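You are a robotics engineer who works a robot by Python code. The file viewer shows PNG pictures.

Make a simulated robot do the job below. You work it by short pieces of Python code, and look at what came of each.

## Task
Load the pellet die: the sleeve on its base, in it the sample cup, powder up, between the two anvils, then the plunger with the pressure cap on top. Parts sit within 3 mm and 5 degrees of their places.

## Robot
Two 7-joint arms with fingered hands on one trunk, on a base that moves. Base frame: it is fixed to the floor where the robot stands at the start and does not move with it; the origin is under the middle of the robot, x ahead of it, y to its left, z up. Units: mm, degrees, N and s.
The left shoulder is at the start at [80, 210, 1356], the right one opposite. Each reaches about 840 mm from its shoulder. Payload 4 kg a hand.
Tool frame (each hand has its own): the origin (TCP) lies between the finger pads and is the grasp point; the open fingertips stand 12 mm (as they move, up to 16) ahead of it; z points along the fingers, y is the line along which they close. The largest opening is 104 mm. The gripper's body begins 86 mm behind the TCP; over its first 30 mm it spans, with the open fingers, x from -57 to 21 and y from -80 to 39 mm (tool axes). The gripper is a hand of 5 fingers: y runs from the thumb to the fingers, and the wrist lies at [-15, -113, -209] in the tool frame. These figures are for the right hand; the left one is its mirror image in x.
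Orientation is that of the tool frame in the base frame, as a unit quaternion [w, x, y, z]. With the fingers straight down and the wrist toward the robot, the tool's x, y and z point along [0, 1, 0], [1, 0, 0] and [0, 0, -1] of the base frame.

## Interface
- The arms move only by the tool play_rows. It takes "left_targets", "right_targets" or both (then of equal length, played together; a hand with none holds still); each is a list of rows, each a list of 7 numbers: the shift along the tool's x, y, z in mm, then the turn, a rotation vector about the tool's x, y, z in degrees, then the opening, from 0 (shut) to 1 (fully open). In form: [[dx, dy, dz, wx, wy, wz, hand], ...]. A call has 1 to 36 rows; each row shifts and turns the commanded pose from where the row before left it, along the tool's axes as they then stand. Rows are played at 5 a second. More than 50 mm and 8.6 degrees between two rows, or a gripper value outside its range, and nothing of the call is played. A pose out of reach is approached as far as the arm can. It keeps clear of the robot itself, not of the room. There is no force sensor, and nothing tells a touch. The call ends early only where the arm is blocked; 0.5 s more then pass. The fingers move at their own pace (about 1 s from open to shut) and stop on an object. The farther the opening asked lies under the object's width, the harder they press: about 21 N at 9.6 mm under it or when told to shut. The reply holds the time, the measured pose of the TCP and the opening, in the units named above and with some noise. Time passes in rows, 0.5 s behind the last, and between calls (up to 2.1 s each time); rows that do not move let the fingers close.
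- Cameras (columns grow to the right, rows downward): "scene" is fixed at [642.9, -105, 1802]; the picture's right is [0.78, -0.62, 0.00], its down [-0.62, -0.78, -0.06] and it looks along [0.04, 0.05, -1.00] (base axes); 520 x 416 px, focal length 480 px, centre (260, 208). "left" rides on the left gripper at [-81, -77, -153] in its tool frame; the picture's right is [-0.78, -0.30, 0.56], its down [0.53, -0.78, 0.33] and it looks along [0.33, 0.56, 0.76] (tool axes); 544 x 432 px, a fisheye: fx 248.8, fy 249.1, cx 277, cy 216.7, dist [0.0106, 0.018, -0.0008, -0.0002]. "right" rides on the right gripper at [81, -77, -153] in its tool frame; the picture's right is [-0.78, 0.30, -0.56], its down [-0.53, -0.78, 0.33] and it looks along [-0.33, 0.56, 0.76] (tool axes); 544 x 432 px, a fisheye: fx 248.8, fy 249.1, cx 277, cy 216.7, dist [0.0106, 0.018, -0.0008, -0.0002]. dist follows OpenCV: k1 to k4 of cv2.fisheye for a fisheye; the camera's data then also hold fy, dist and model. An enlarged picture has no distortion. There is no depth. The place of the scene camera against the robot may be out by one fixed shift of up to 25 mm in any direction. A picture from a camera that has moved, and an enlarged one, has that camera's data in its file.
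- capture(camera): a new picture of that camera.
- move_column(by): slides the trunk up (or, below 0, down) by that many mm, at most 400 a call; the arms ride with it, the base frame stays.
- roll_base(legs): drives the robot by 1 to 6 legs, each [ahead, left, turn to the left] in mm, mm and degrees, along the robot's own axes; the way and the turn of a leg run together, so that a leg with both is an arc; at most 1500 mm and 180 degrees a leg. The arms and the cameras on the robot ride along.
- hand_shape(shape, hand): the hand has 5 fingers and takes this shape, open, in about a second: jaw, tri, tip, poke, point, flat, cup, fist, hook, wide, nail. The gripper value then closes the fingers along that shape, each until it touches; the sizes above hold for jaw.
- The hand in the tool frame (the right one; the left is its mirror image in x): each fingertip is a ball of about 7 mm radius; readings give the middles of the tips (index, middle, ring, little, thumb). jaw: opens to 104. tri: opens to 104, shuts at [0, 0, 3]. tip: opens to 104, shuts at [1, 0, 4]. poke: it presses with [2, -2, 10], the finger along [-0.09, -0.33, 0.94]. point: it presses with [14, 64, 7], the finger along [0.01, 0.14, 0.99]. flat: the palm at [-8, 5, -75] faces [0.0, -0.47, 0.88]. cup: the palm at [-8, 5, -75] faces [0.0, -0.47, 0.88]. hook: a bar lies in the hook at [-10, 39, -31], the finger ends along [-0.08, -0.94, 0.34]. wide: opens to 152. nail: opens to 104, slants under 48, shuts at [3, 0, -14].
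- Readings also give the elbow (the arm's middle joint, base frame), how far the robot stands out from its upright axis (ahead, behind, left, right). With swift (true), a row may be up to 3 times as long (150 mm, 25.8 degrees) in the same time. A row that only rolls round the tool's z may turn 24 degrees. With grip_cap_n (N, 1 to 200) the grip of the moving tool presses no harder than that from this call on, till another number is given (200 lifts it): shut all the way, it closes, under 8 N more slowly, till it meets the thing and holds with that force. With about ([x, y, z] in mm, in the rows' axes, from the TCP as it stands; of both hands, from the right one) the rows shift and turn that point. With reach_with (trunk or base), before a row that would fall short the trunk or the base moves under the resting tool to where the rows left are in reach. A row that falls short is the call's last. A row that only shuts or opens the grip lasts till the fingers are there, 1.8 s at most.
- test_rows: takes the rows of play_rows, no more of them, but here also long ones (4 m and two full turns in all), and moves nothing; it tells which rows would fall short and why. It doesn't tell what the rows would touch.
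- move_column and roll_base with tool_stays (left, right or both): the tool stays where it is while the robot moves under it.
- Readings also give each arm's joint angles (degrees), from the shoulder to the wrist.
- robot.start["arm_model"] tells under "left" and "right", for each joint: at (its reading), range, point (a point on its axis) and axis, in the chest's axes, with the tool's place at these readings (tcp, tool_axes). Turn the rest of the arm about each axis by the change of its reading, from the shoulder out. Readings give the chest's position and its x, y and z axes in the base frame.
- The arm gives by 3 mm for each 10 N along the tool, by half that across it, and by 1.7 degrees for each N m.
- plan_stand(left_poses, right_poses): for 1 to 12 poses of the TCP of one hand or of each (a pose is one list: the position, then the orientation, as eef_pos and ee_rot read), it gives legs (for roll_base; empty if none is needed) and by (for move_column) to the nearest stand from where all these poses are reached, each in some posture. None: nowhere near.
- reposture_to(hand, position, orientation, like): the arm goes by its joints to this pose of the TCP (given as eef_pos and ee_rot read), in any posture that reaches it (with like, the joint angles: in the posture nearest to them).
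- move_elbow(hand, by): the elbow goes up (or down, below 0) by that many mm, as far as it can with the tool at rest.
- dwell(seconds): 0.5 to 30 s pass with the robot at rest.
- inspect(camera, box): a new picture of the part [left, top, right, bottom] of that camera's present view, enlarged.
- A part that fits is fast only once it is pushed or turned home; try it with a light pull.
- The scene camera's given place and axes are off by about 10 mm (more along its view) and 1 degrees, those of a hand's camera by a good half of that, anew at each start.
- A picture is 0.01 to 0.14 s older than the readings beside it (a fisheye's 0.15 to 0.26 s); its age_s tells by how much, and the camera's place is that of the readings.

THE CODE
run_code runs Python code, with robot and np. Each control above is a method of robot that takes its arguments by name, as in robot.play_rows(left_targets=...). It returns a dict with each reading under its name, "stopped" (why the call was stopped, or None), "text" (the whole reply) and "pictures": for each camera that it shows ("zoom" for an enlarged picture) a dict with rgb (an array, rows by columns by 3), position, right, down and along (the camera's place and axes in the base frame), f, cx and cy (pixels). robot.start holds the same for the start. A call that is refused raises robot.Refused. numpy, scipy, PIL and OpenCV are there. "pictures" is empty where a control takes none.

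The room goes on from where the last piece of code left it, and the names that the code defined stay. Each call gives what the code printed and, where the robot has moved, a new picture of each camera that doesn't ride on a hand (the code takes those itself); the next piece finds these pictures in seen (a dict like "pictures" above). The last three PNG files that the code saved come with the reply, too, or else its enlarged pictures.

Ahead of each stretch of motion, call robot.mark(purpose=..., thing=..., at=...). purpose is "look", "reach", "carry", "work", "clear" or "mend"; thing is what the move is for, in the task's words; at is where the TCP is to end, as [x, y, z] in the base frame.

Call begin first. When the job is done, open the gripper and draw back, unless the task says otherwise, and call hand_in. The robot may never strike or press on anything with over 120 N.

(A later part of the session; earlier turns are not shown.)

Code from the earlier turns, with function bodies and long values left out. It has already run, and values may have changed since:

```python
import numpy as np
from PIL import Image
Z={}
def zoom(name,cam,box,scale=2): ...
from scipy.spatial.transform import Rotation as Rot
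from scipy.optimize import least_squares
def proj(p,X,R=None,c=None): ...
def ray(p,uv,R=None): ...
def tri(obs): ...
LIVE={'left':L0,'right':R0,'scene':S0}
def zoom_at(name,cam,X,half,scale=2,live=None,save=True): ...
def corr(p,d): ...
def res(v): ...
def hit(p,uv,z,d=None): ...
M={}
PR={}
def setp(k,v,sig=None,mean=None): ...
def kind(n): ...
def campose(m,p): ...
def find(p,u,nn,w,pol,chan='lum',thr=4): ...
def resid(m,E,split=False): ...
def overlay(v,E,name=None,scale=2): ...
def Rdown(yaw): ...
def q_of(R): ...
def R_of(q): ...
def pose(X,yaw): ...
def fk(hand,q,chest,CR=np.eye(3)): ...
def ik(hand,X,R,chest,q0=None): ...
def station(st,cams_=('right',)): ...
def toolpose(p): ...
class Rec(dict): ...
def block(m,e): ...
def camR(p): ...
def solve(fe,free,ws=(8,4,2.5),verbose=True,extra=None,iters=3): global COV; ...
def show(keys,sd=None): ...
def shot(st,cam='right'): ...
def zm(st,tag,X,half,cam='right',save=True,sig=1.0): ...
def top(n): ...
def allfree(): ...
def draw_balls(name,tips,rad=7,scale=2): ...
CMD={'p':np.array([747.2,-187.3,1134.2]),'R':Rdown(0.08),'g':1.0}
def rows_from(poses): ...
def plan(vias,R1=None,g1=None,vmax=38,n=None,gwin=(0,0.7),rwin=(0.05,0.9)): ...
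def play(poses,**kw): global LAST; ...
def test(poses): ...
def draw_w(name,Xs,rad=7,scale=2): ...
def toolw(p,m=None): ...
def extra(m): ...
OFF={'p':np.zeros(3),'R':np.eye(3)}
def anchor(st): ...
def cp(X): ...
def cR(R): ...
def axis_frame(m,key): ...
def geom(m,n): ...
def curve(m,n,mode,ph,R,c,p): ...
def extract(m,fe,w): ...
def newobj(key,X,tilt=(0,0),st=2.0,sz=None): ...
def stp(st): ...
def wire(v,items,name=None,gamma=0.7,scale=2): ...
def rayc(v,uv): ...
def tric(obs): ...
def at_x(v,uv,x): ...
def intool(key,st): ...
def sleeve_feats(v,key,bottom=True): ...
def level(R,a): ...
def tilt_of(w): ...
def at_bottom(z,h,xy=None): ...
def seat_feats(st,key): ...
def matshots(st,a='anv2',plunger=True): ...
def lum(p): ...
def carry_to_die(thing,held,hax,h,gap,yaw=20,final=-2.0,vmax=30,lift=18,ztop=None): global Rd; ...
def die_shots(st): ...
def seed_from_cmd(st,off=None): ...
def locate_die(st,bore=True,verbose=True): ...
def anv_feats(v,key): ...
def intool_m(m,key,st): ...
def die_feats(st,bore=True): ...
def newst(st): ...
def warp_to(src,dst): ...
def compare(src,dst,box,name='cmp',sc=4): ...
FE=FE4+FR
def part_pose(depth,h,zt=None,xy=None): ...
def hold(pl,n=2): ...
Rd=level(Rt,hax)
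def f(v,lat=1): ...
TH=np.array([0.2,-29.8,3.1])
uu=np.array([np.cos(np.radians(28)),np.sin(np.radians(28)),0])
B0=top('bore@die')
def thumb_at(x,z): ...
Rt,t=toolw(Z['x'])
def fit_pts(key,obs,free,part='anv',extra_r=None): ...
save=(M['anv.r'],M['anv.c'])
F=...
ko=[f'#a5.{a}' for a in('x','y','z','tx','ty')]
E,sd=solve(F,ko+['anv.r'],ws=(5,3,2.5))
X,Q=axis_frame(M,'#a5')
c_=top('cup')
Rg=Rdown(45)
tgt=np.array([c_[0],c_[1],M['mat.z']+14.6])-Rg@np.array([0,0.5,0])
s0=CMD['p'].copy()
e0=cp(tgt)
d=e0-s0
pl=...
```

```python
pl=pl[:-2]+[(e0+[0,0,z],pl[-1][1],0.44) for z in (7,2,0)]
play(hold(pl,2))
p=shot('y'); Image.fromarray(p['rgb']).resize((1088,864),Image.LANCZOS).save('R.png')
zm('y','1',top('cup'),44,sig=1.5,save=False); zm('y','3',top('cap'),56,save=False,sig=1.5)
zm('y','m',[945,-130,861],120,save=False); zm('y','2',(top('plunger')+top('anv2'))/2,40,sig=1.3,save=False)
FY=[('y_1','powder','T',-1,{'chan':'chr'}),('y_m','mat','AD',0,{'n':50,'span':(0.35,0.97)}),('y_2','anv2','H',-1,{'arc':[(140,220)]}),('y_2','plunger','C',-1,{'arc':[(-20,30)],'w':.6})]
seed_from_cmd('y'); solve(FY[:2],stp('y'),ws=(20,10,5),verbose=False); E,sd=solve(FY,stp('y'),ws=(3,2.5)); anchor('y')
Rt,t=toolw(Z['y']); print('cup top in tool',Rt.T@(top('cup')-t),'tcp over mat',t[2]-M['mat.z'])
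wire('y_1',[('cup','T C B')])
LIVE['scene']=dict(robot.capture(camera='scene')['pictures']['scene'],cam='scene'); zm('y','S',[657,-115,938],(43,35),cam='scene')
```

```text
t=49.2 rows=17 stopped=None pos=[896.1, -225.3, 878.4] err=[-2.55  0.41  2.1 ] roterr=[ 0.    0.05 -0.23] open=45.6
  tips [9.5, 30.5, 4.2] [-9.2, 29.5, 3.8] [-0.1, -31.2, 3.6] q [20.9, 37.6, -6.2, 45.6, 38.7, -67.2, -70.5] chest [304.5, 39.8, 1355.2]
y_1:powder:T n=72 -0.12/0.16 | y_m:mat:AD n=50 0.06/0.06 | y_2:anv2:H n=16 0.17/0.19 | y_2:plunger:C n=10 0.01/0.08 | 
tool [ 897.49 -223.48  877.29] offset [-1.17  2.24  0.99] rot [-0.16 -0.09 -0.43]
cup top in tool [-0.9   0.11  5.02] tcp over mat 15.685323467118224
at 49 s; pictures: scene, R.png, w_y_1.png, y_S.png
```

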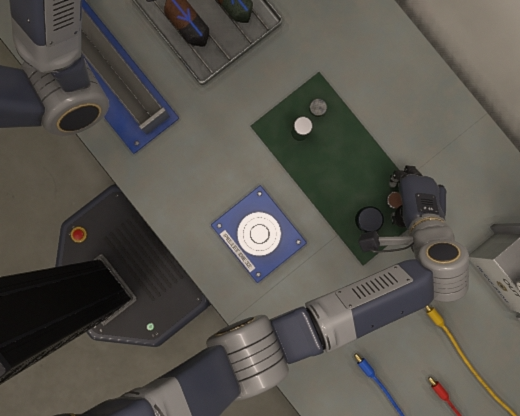

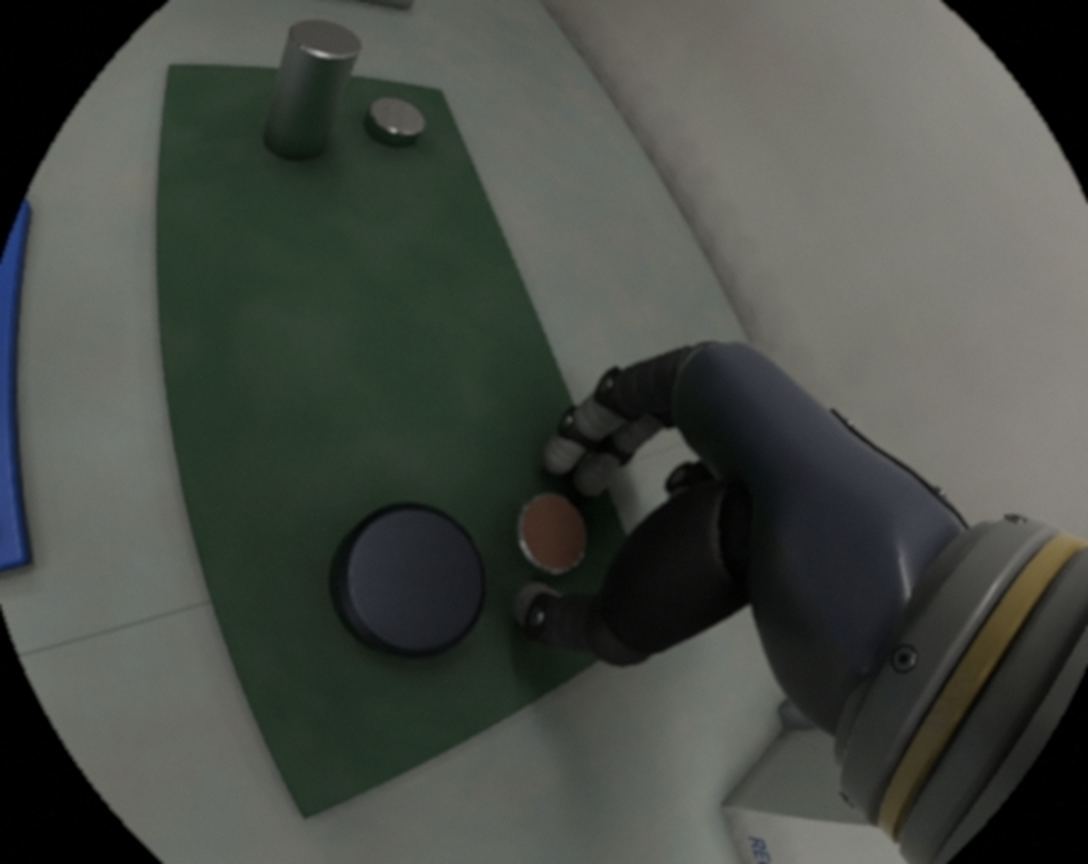

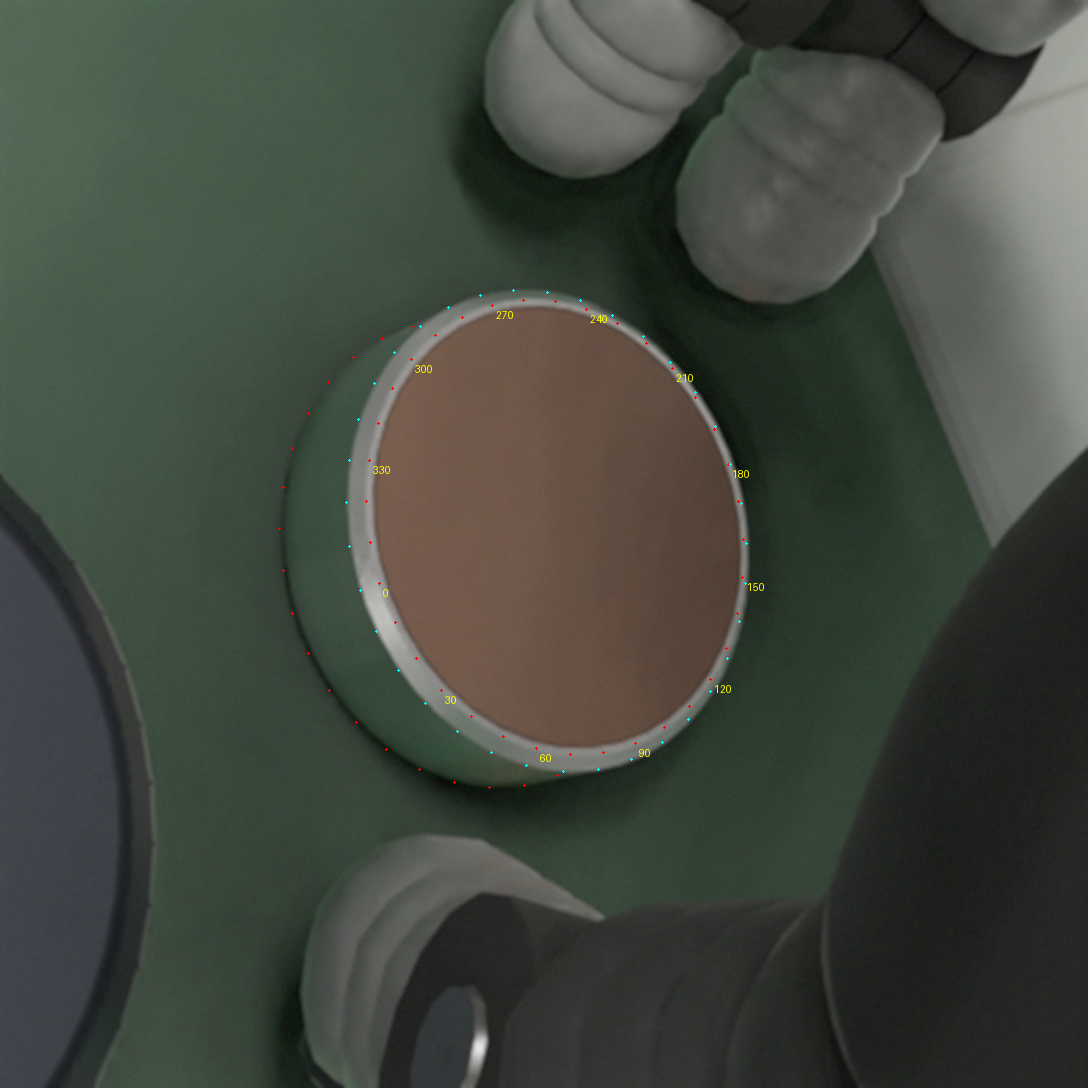

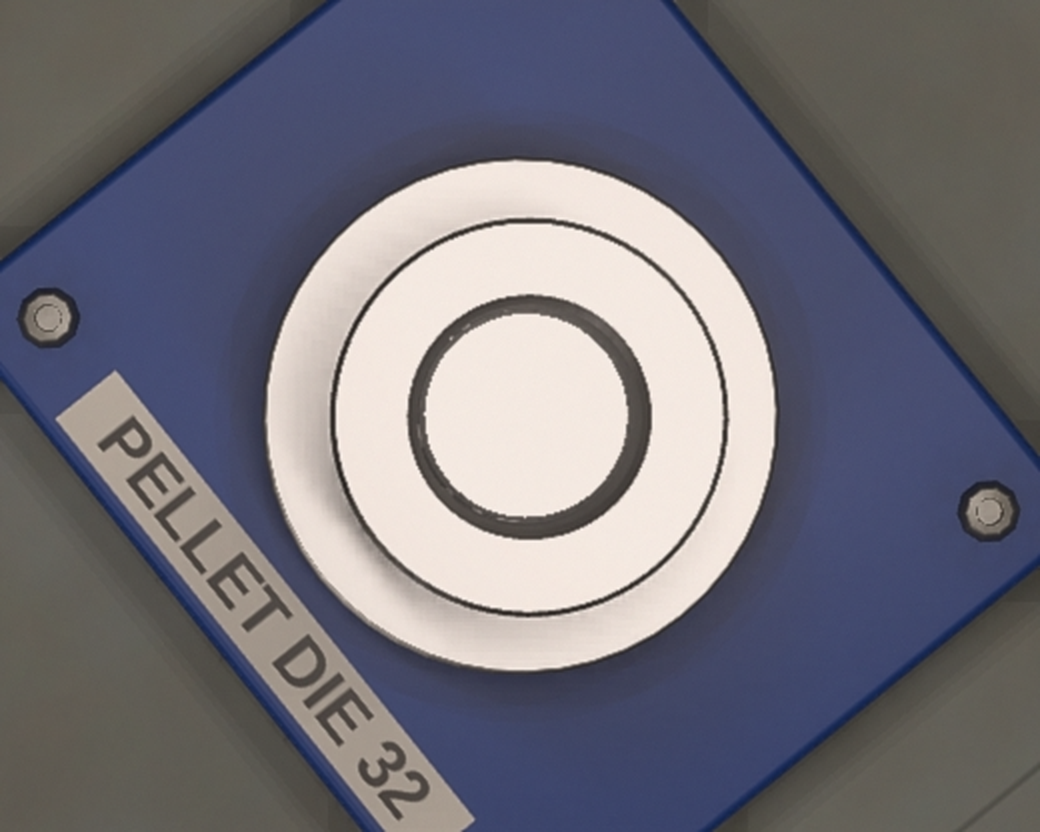

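```python
F=[('y_S','sleeve@die','T',-1,{'w':.6}),('y_S','bore@die','T',1,{})]
solve(F,['sleeve@die.x','sleeve@die.y'],ws=(3,2.5)); print(top('bore@die'),B0)
FC_=[('y_1','cup','H',-1,{'step':3,'arc':[(-80,230)]}),('y_1','cup','B',-1,{'arc':[(-20,70)],'step':3,'thr':1.5})]
PR['powder.h']=(0.15,0.2)
E,sd=solve(FY+FC_+[f for f in FE if f[1] in('powder','cup')],stp('y')+['cup.r','cup.h','cup.c','powder.r','powder.h','cup.x','cup.y'],ws=(4,2.5),verbose='y_'); show(['cup.r','cup.h','cup.c','powder.r','powder.h'],sd); anchor('y')
Rt,t=toolw(Z['y']); print('cup top in tool',Rt.T@(top('cup')-t),'tcp over mat',t[2]-M['mat.z']); overlay('y_1',E)
```

```text
y_S:sleeve@die:T n=72 -0.03/0.06 | y_S:bore@die:T n=72 -0.07/0.08 | 
[ 657.1  -115.13  937.8 ] [ 656.87 -115.17  937.8 ]
y_1:powder:T n=72 -0.08/0.22 | y_m:mat:AD n=50 0.08/0.08 | y_2:anv2:H n=16 0.19/0.20 | y_2:plunger:C n=10 0.00/0.04 | y_1:cup:H n=104 0.07/0.15 | y_1:cup:B n=30 -0.34/0.31 | 
cup.r=15.90±0.03, cup.h=10.94±0.16, cup.c=1.30±0.11, powder.r=14.54±0.02, powder.h=-0.24±0.12
tool [ 897.48 -223.5   877.21] offset [-1.17  2.22  0.91] rot [-0.14 -0.07 -0.44]
cup top in tool [-0.97  0.15  4.67] tcp over mat 15.605765052183187
at 49 s; pictures: ov_y_1.png
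```

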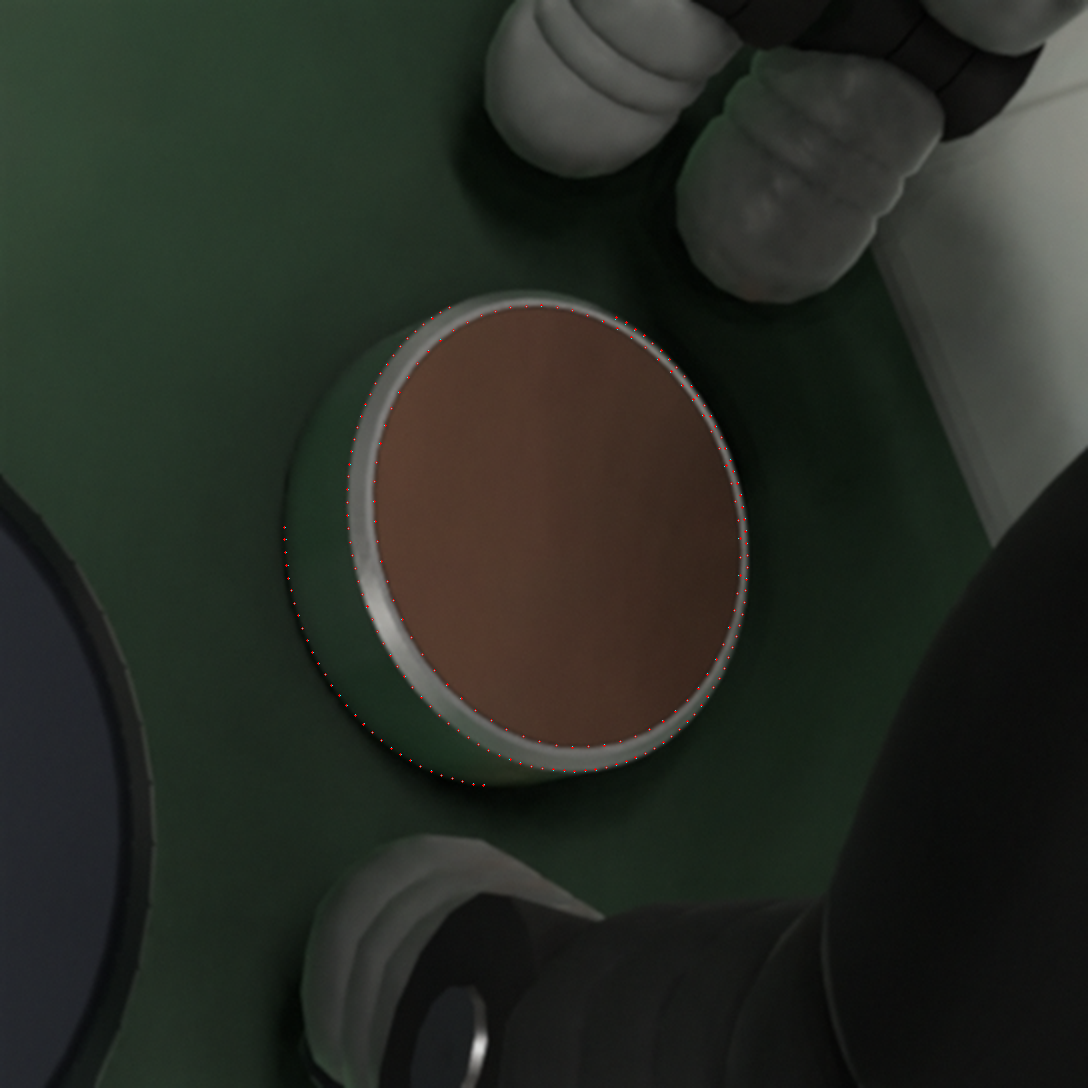

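```python
c_=top('cup'); tgt=np.array([c_[0],c_[1],M['mat.z']+14.0])-Rt@np.array([0,0.5,0])
robot.mark(purpose='reach',thing='sample cup',at=[float(a) for a in tgt])
e0=cp(tgt); R_=CMD['R'].copy()
play([(e0,R_,0.40),(e0,R_,0.36),(e0,R_,0.0),(e0,R_,0.0),(e0,R_,0.0)],grip_cap_n=3)
p=shot('z'); zm('z','1',top('cup'),44,sig=1.5,save=False); zm('z','m',[945,-130,861],120,save=False); zm('z','2',(top('plunger')+top('anv2'))/2,40,sig=1.3,save=False); zm('z','3',top('cap'),56,save=False,sig=1.5)
Fcap=[('y_3','cap','C',1,{'arc':[(60,300)],'thr':1.5})]
FZ=[('z_m','mat','AD',0,{'n':50,'span':(0.35,0.97)}),('z_2','anv2','H',-1,{'arc':[(140,220)]}),('z_2','plunger','C',-1,{'arc':[(-20,30)],'w':.6})]
seed_from_cmd('z'); E,sd=solve(FZ,stp('z'),ws=(10,5,3)); anchor('z')
ko=newobj('#c1',top('cup'),st=3)
wire('z_1',[('cup#c1','T C B')]); wire('z_3',[('cap','T C B')])
```

```text
t=51.5 rows=5 stopped=None pos=[897.7, -225.5, 876.2] err=[-1.4   1.16  1.51] roterr=[ 0.    0.05 -0.23] open=26.2
  tips [9.3, 20.4, 3.6] [-9.1, 19.9, 4.1] [-0.1, -21.9, 2.8] q [20.9, 37.9, -6.2, 44.7, 38.9, -66.7, -71.0] chest [304.5, 39.8, 1355.2]
z_m:mat:AD n=50 0.02/0.05 | z_2:anv2:H n=16 0.10/0.10 | z_2:plunger:C n=10 0.04/0.10 | 
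tool [ 898.34 -225.3   874.81] offset [-0.75  1.36  0.12] rot [-0.13 -0.02 -0.38]
at 51 s; pictures: scene, w_z_1.png, w_z_3.png
```

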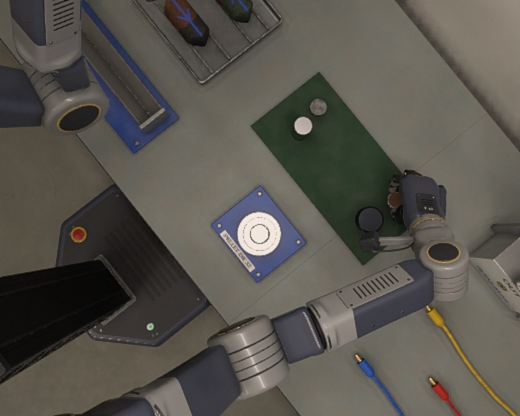

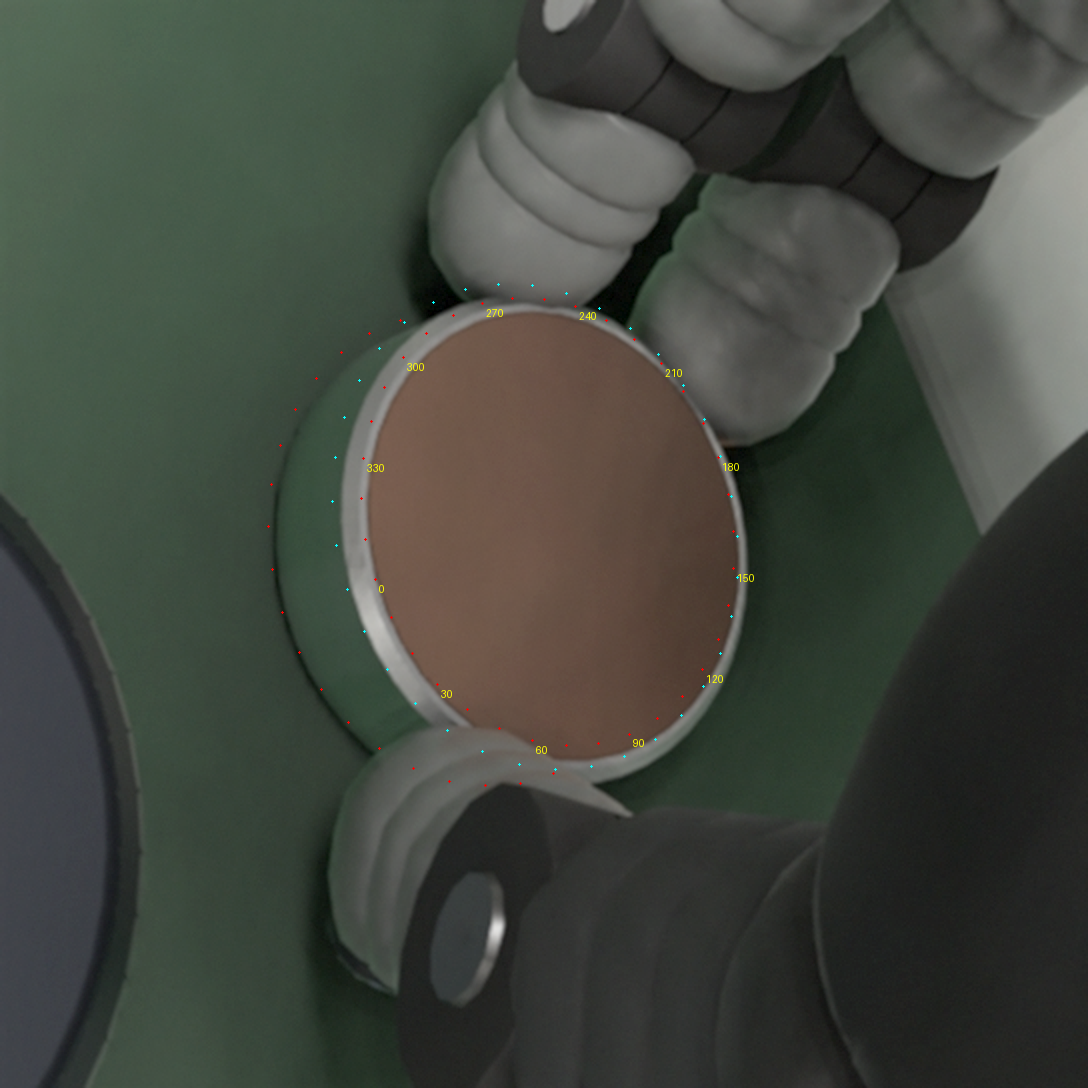

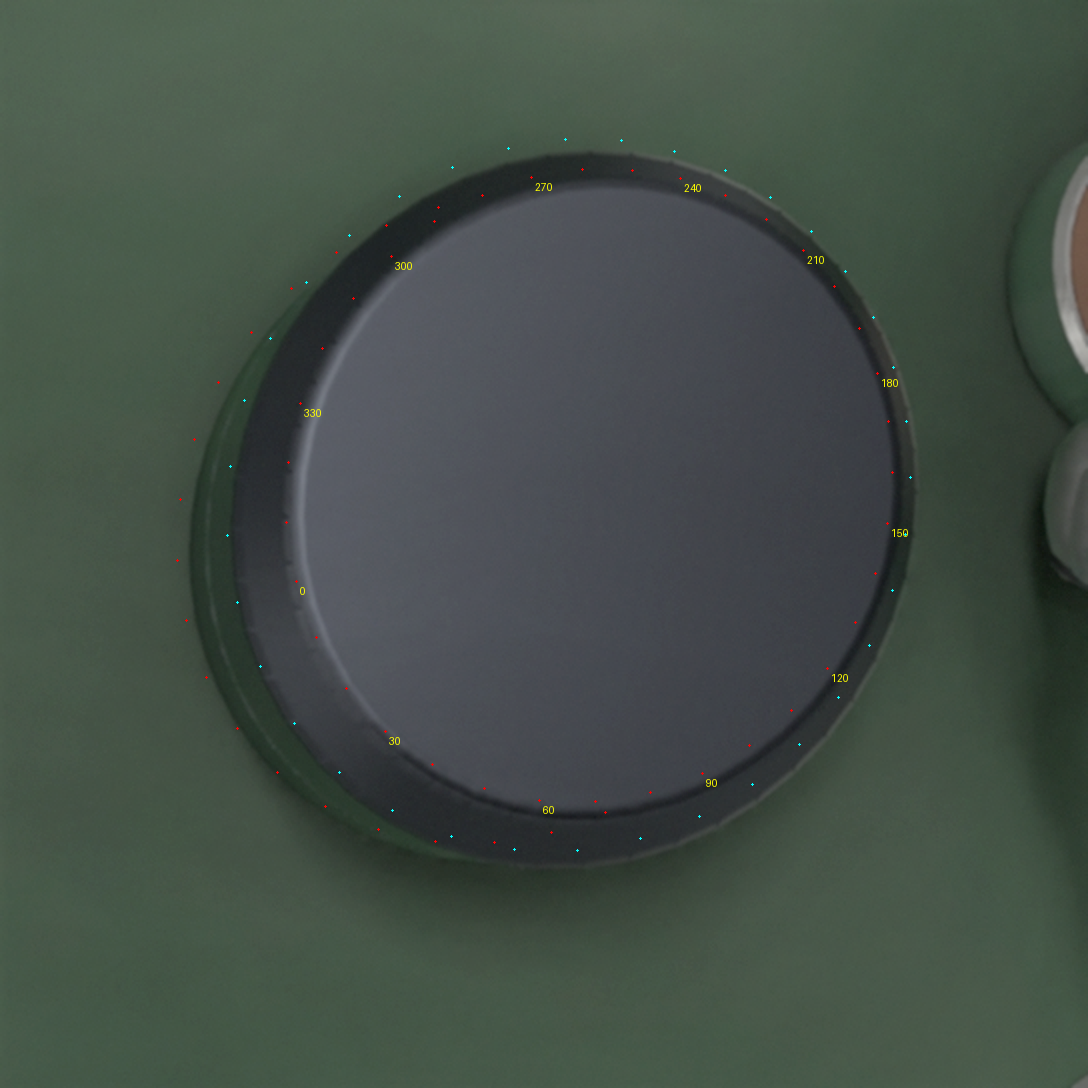

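```python
def cap_feats(v): return [(v,'cap','C',1,{'arc':[(-70,60)],'chan':'grn','thr':2,'step':4}),(v,'cap','C',1,{'arc':[(60,290)],'chan':'grn','thr':2,'step':4})]
PR['cap.c']=(3,0.3); PR['cap.h']=(22.3,1)
E,sd=solve(cap_feats('y_3'),['cap.x','cap.y','cap.r','cap.h'],ws=(8,4,2.5)); show(['cap.x','cap.y','cap.r','cap.h'],sd)
E,sd=solve(cap_feats('z_3')+FZ,stp('z'),ws=(12,6,3,2.5)); anchor('z'); overlay('z_3',E)
def cup_feats(v,key): return [(v,'powder'+key,'T',-1,{'chan':'chr','arc':[(-295,25)],'step':3}),(v,'cup'+key,'H',-1,{'step':3,'arc':[(-80,20),(85,180)]})]
ko=newobj('#c1',top('cup'),st=3); F=cup_feats('z_1','#c1')
solve(F,ko[:2],ws=(8,4),verbose=False); E,sd=solve(F,ko,ws=(3,2.5)); show(ko,sd); print(top('cup'))
held,hax=intool('#c1','z'); print(held,np.degrees(hax),'tcp over mat',toolw(Z['z'])[1][2]-M['mat.z']); overlay('z_1',E)
```

```text
y_3:cap:C n=33 -0.02/0.31 | y_3:cap:C n=58 -0.01/0.20 | 
cap.x=835.58±0.35, cap.y=-222.00±0.04, cap.r=24.86±0.17, cap.h=22.30±1.00
z_3:cap:C n=33 -0.10/0.25 | z_3:cap:C n=58 -0.08/0.23 | z_m:mat:AD n=50 0.03/0.09 | z_2:anv2:H n=16 0.07/0.08 | z_2:plunger:C n=10 -0.09/0.14 | 
tool [ 898.37 -224.59  874.77] offset [-0.72  2.07  0.08] rot [-0.23 -0.08 -0.45]
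z_1:powder#c1:T n=107 -0.04/0.18 | z_1:cup#c1:H n=66 0.08/0.27 | 
#c1.x=898.30±0.21, #c1.y=-224.36±0.03, #c1.z=872.80±0.30, #c1.tx=0.30±0.30, #c1.ty=0.01±0.25
[ 898.28 -224.09  872.54]
[0.22 0.11 1.97] [ -0.48  -0.27 -57.29] tcp over mat 13.172834384802172
at 51 s; pictures: ov_z_3.png, ov_z_1.png
```

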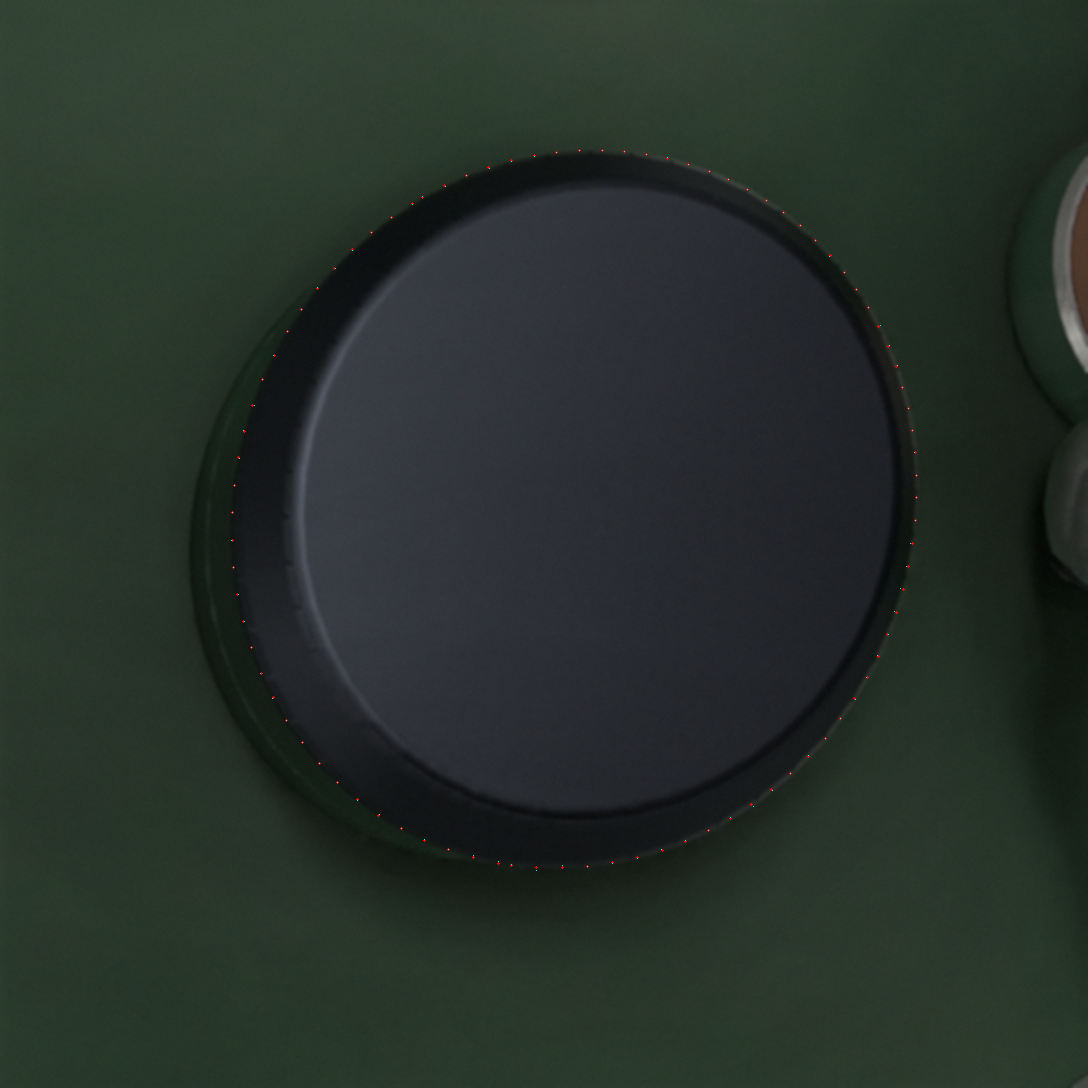

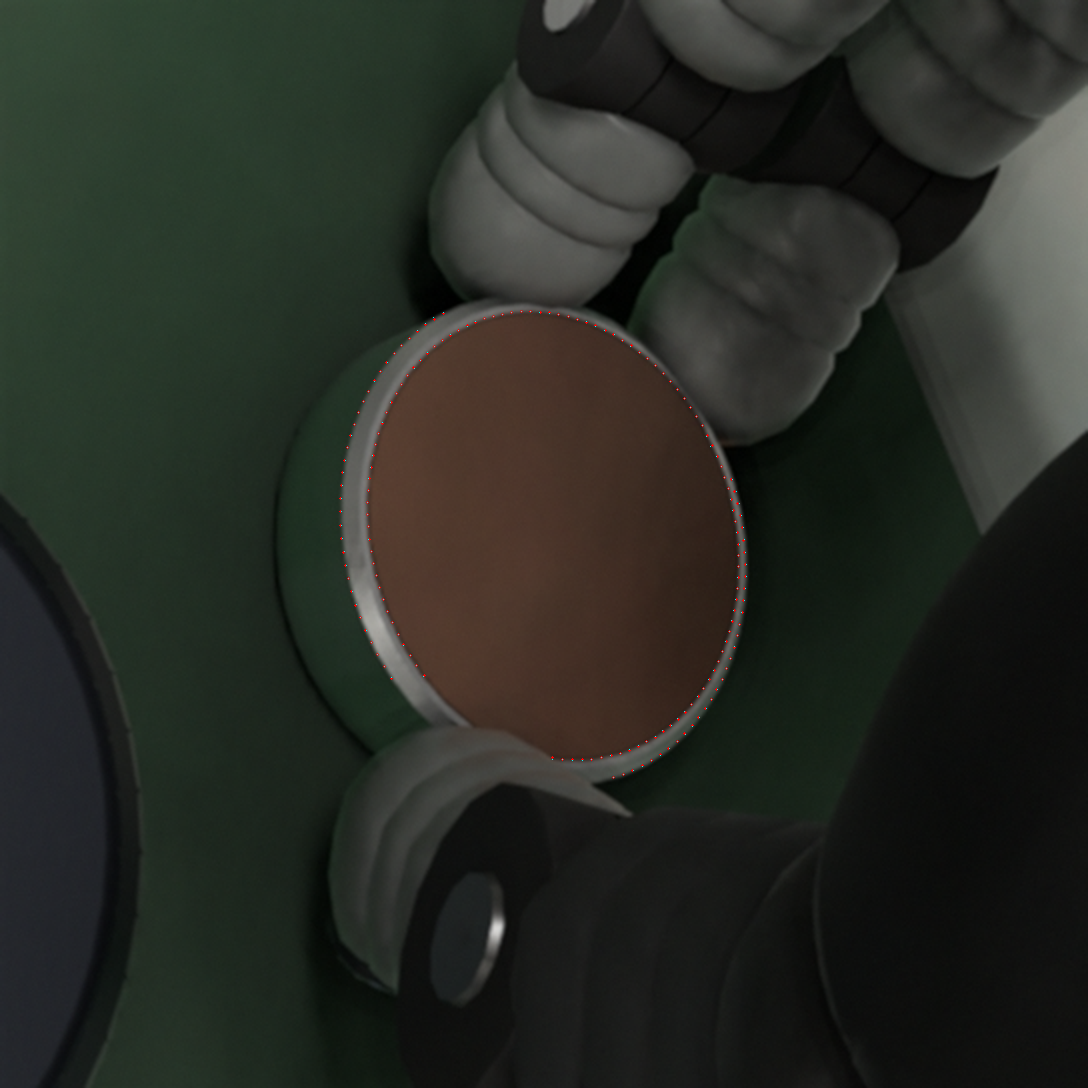

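```python
def carry_to_die(thing,held,hax,h,gap,yaw=20,final=-1.0,vmax=30,lift=18,ztop=None,over=10):
    global Rd
    OFF['p']=np.array([-1.6,0.8,1.0]); OFF['R']=Rot.from_rotvec(np.radians([-0.15,0.0,-0.1])).as_matrix()
    Rd=level(Rdown(yaw),hax); b=top('bore@die'); zt=b[2] if ztop is None else ztop
    tgt=np.array([b[0],b[1],zt+gap+h])-Rd@held
    robot.mark(purpose='carry',thing=thing,at=[float(tgt[0]),float(tgt[1]),float(tgt[2]-gap+final)])
    s0=CMD['p'].copy(); e0=cp(tgt); d=e0-s0
    pl=plan([s0+[0,0,lift],s0+d*[.14,.14,0]+[0,0,max(lift+14,d[2]*0.66)],s0+d*[.5,.5,0]+[0,0,d[2]+over+3],s0+d*[.9,.9,0]+[0,0,d[2]+over+1],e0+[0,0,over*0.45]],cR(Rd),vmax=vmax,rwin=(0.2,0.85))
    pl+=[(e0+[0,0,over*0.15],pl[-1][1],pl[-1][2]),(e0,pl[-1][1],pl[-1][2])]
    print(np.array([p_[0] for p_ in pl]).round(0).tolist())
    return hold(pl,3)
HB=M['cup.h']; held=held+[0,0,0.1]; hax=np.array([-0.004,-0.002,-1.]); hax/=np.linalg.norm(hax)
play(carry_to_die('sample cup',held,hax,HB,3,lift=22))
die_shots('A1'); FA1,E1=locate_die('A1',bore=True)
Rt,t=toolw(Z['A1']); ko=newobj('#c2',Rt@held+t,tilt_of(Rt@hax),st=2,sz=0.5)
F=[('A1_1','powder#c2','T',-1,{'chan':'chr','arc':[(-295,25)],'step':3})]
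E,sd=solve(F,ko,ws=(8,4,2.5)); show(ko,sd); print(intool('#c2','A1'),held)
X,Q=axis_frame(M,'#c2'); print('bottom',X-Q[:,2]*HB,'by first grip',Rt@(held-hax*HB)+t,'bore',top('bore@die'))
wire('A1_1',[('cup#c2','T C B'),('bore@die','T C')]); compare('z_1','A1_1',(150,120,420,390))
```

```text
[[899.0, -227.0, 878.0], [899.0, -227.0, 888.0], [897.0, -226.0, 903.0], [884.0, -220.0, 915.0], [865.0, -211.0, 927.0], [845.0, -202.0, 940.0], [822.0, -191.0, 953.0], [798.0, -180.0, 963.0], [772.0, -168.0, 966.0], [747.0, -157.0, 966.0], [723.0, -146.0, 965.0], [702.0, -136.0, 965.0], [684.0, -128.0, 964.0], [670.0, -121.0, 961.0], [662.0, -118.0, 958.0], [659.0, -116.0, 957.0], [659.0, -116.0, 954.0], [659.0, -116.0, 953.0]]
t=55.8 rows=21 stopped=None pos=[657.5, -115.8, 953.4] err=[-1.17  0.37  0.58] roterr=[0.01 0.04 0.01] open=25.3
  tips [9.3, 19.0, 4.4] [-9.2, 20.6, 3.5] [1.1, -22.3, 2.8] q [16.7, -19.1, -13.3, 121.6, 11.4, -69.5, -26.4] chest [303.3, 40.4, 1355.7]
A1_2:disc:T n=49 0.06/0.20 | A1_m:mat:DC n=50 -0.02/0.06 | A1_2:sleeve@die:S- n=25 -0.09/0.08 | A1_2:sleeve@die:S+ n=25 -0.05/0.07 | A1_1:sleeve@die:T n=33 -0.22/0.22 | A1_1:sleeve@die:C n=6 -0.31/0.30 | A1_2:sleeve@die:B n=34 -0.01/0.08 | A1_1:bore@die:T n=25 0.32/0.33 | 
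tool [ 655.95 -114.29  954.81] offset [-2.72  1.88  1.99] rot [-0.2   0.16 -0.06]
A1_1:powder#c2:T n=107 -0.10/0.16 | 
#c2.x=655.34±0.20, #c2.y=-113.98±0.11, #c2.z=952.14±0.32, #c2.tx=-0.85±0.40, #c2.ty=-1.56±0.36
(array([ 0.51, -0.45,  2.67]), array([ 0.02, -0.03, -1.  ])) [0.22 0.11 2.07]
bottom [ 655.64 -114.14  941.2 ] by first grip [ 655.94 -114.06  941.8 ] bore [ 657.1  -115.13  937.8 ]
at 56 s; pictures: scene, R.png, w_A1_1.png, cmp.png
```

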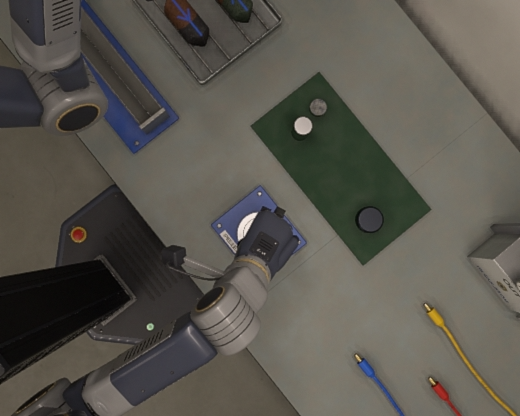

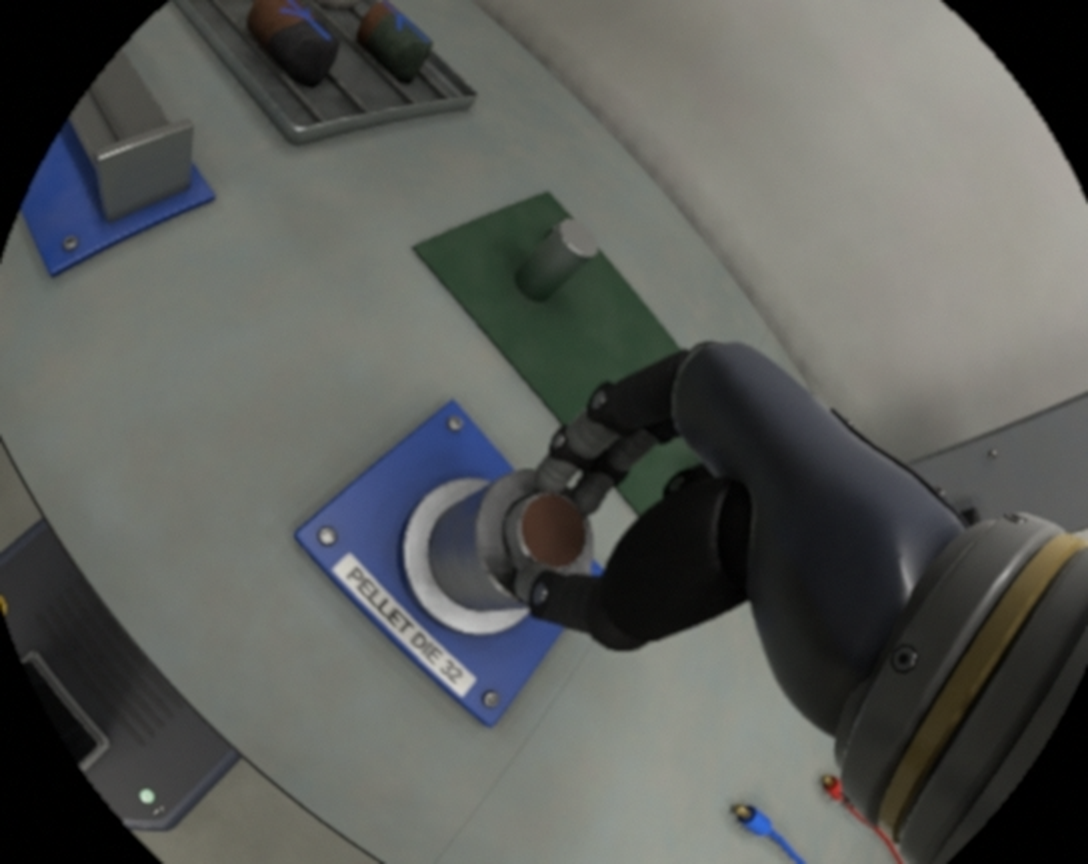

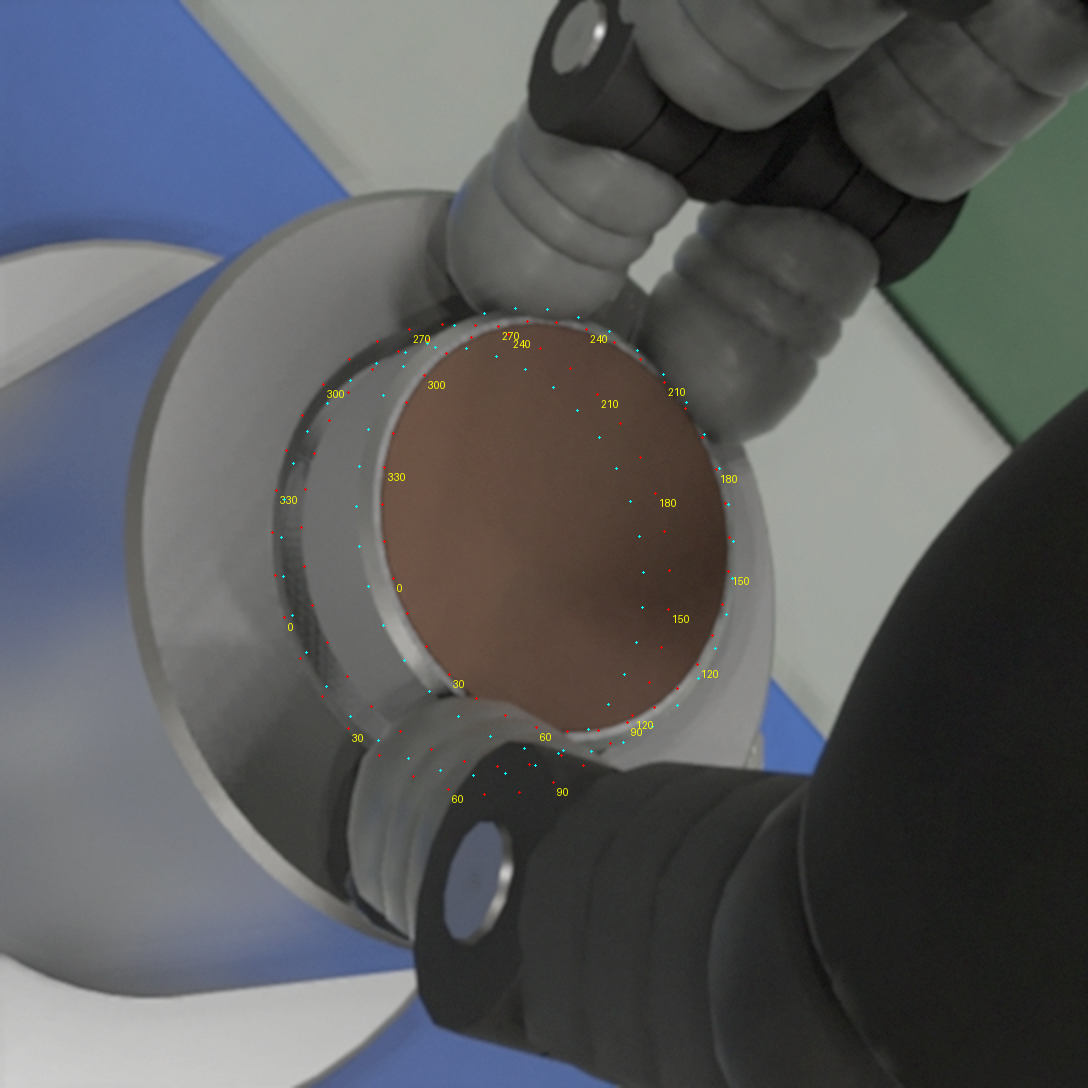

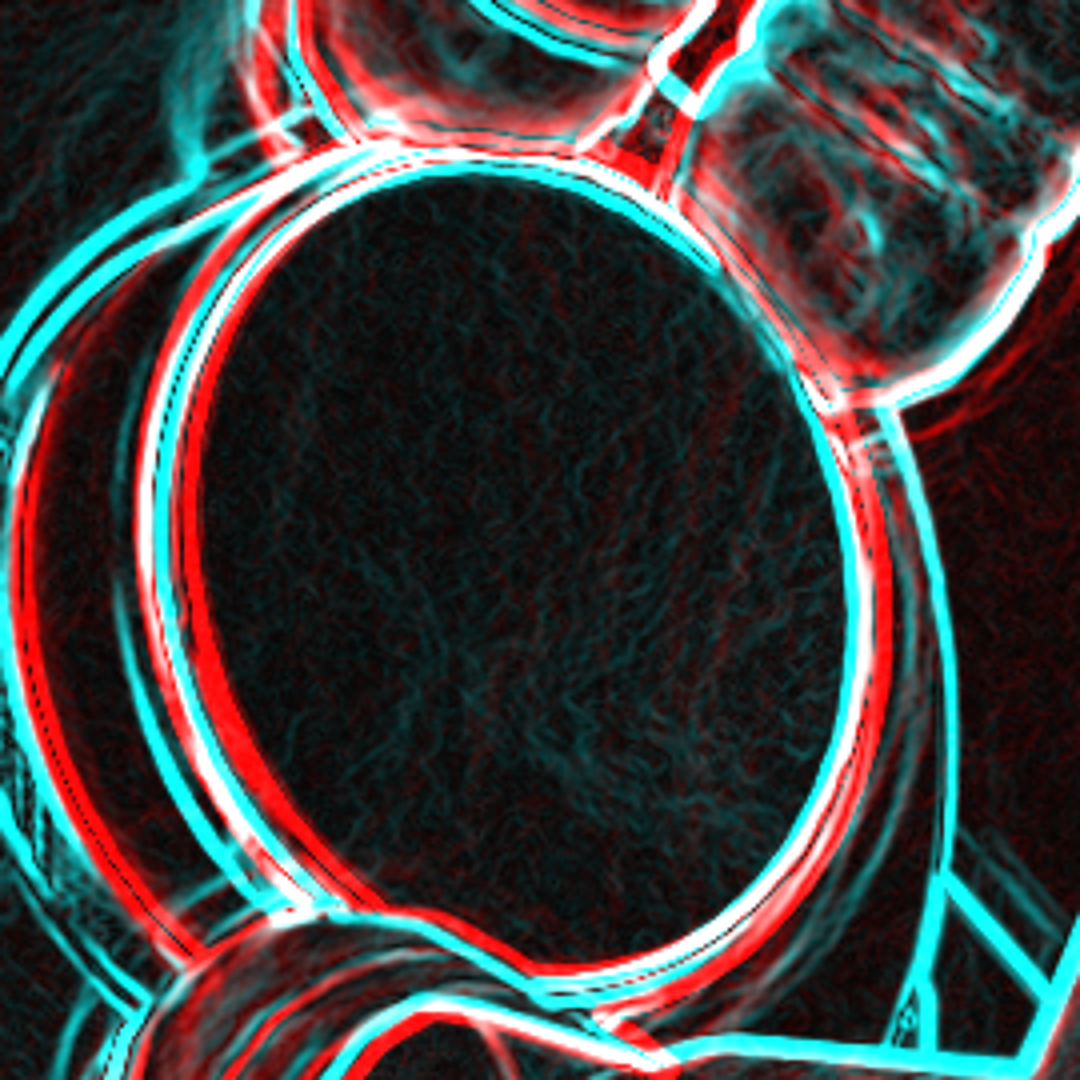

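```python
def cup_die_feats(v,key): return [(v,'powder'+key,'T',-1,{'chan':'chr','arc':[(-295,25)],'step':3}),(v,'cup'+key,'B',-1,{'arc':[(-55,20)],'step':3,'thr':1.5}),(v,'cup'+key,'C',-1,{'arc':[(-5,28)],'step':3,'thr':2})]
PR.pop('#c2.z'); PR['#c2.tx']=(0,5); PR['#c2.ty']=(0,5)
E,sd=solve(cup_die_feats('A1_1','#c2'),ko,ws=(4,2.5)); show(ko,sd); h2,a2=intool('#c2','A1'); print(h2,np.degrees(a2))
X,Q=axis_frame(M,'#c2'); print('bottom',X-Q[:,2]*HB,'bore',top('bore@die'))
overlay('A1_1',E+E1)
```

```text
A1_1:powder#c2:T n=107 -0.03/0.15 | A1_1:cup#c2:B n=23 0.21/0.24 | A1_1:cup#c2:C n=11 -0.28/0.26 | 
#c2.x=655.48±0.18, #c2.y=-114.04±0.09, #c2.z=951.92±0.29, #c2.tx=-0.96±0.38, #c2.ty=-1.60±0.33
[ 0.41 -0.34  2.89] [  1.23  -1.46 -57.26]
bottom [ 655.79 -114.22  940.98] bore [ 657.1  -115.13  937.8 ]
at 56 s; pictures: ov_A1_1.png
```

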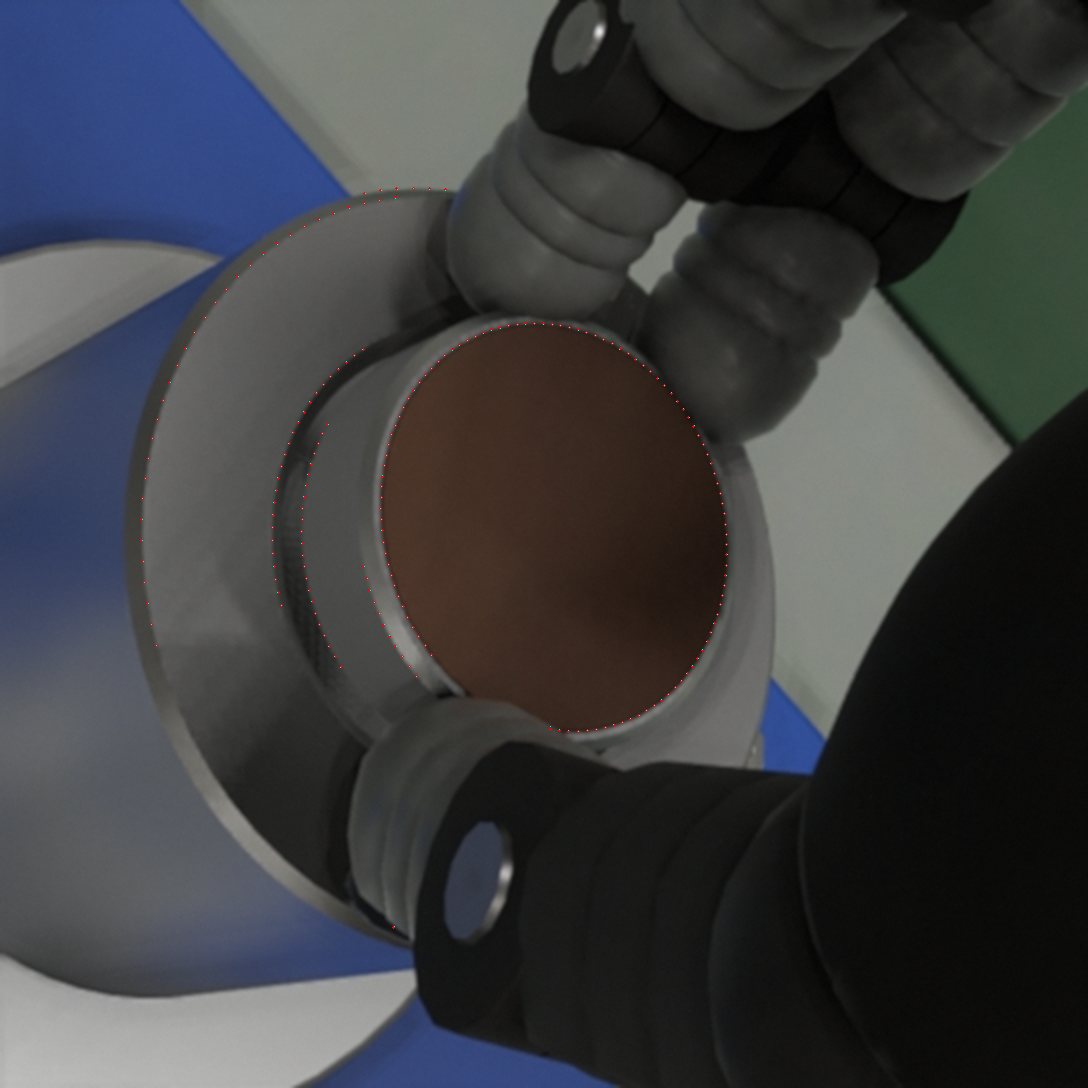

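```python
held,hax=h2,a2; Rd=level(Rt,hax)
robot.mark(purpose='carry',thing='sample cup',at=[float(a) for a in part_pose(1,HB)])
pl=[(cp(part_pose(-2.4,HB)),cR(Rd),0.0)]+[(cp(part_pose(d,HB)),cR(Rd),0.0) for d in (-1.0,0.2,0.8)]
play(hold(pl,3))
def check_cup(st,key):
    global held,hax,Rt,t
    die_shots(st); F_,E1=locate_die(st,bore=True,verbose=False)
    Rt,t=toolw(Z[st]); ko=newobj(key,Rt@held+t,tilt_of(Rt@hax),st=1.0,sz=0.4)
    F=cup_die_feats(st+'_1',key); E,sd=solve([F[0],F[2]],ko,ws=(6,3,2.5)); print(intool(key,st),held)
    X,Q=axis_frame(M,key); print('bottom-bore',X-Q[:,2]*HB-top('bore@die'),'tilt',tilt_of(Q[:,2]),'| if unchanged in hand',Rt@(held-hax*HB)+t-top('bore@die'),tilt_of(Rt@hax))
    wire(st+'_1',[('cup'+key,'T C B'),('bore@die','T C')])
check_cup('A2','#c3'); compare('A1_1','A2_1',(150,120,420,390))
```

```text
t=57.3 rows=7 stopped=None pos=[658.1, -116.9, 952.0] err=[-2.27  0.41  3.17] roterr=[ 0.08  0.09 -0.07] open=25.3
  tips [9.3, 19.0, 4.4] [-9.2, 20.6, 3.5] [1.1, -22.3, 2.8] q [17.2, -17.3, -12.7, 120.1, 13.1, -71.5, -26.5] chest [303.3, 40.4, 1355.7]
tool [ 658.54 -115.83  950.8 ] offset [-1.83  1.48  1.97] rot [-0.    0.14 -0.04]
A2_1:powder#c3:T n=107 -0.01/0.12 | A2_1:cup#c3:C n=11 -0.22/0.23 | 
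(array([ 0.37, -0.26,  3.05]), array([ 0.02, -0.03, -1.  ])) [ 0.41 -0.34  2.89]
bottom-bore [ 0.98 -0.36 -0.98] tilt [ 0.18 -0.01] | if unchanged in hand [ 0.9  -0.35 -0.82] [ 0.19 -0.02]
at 57 s; pictures: scene, R.png, w_A2_1.png, cmp.png
```

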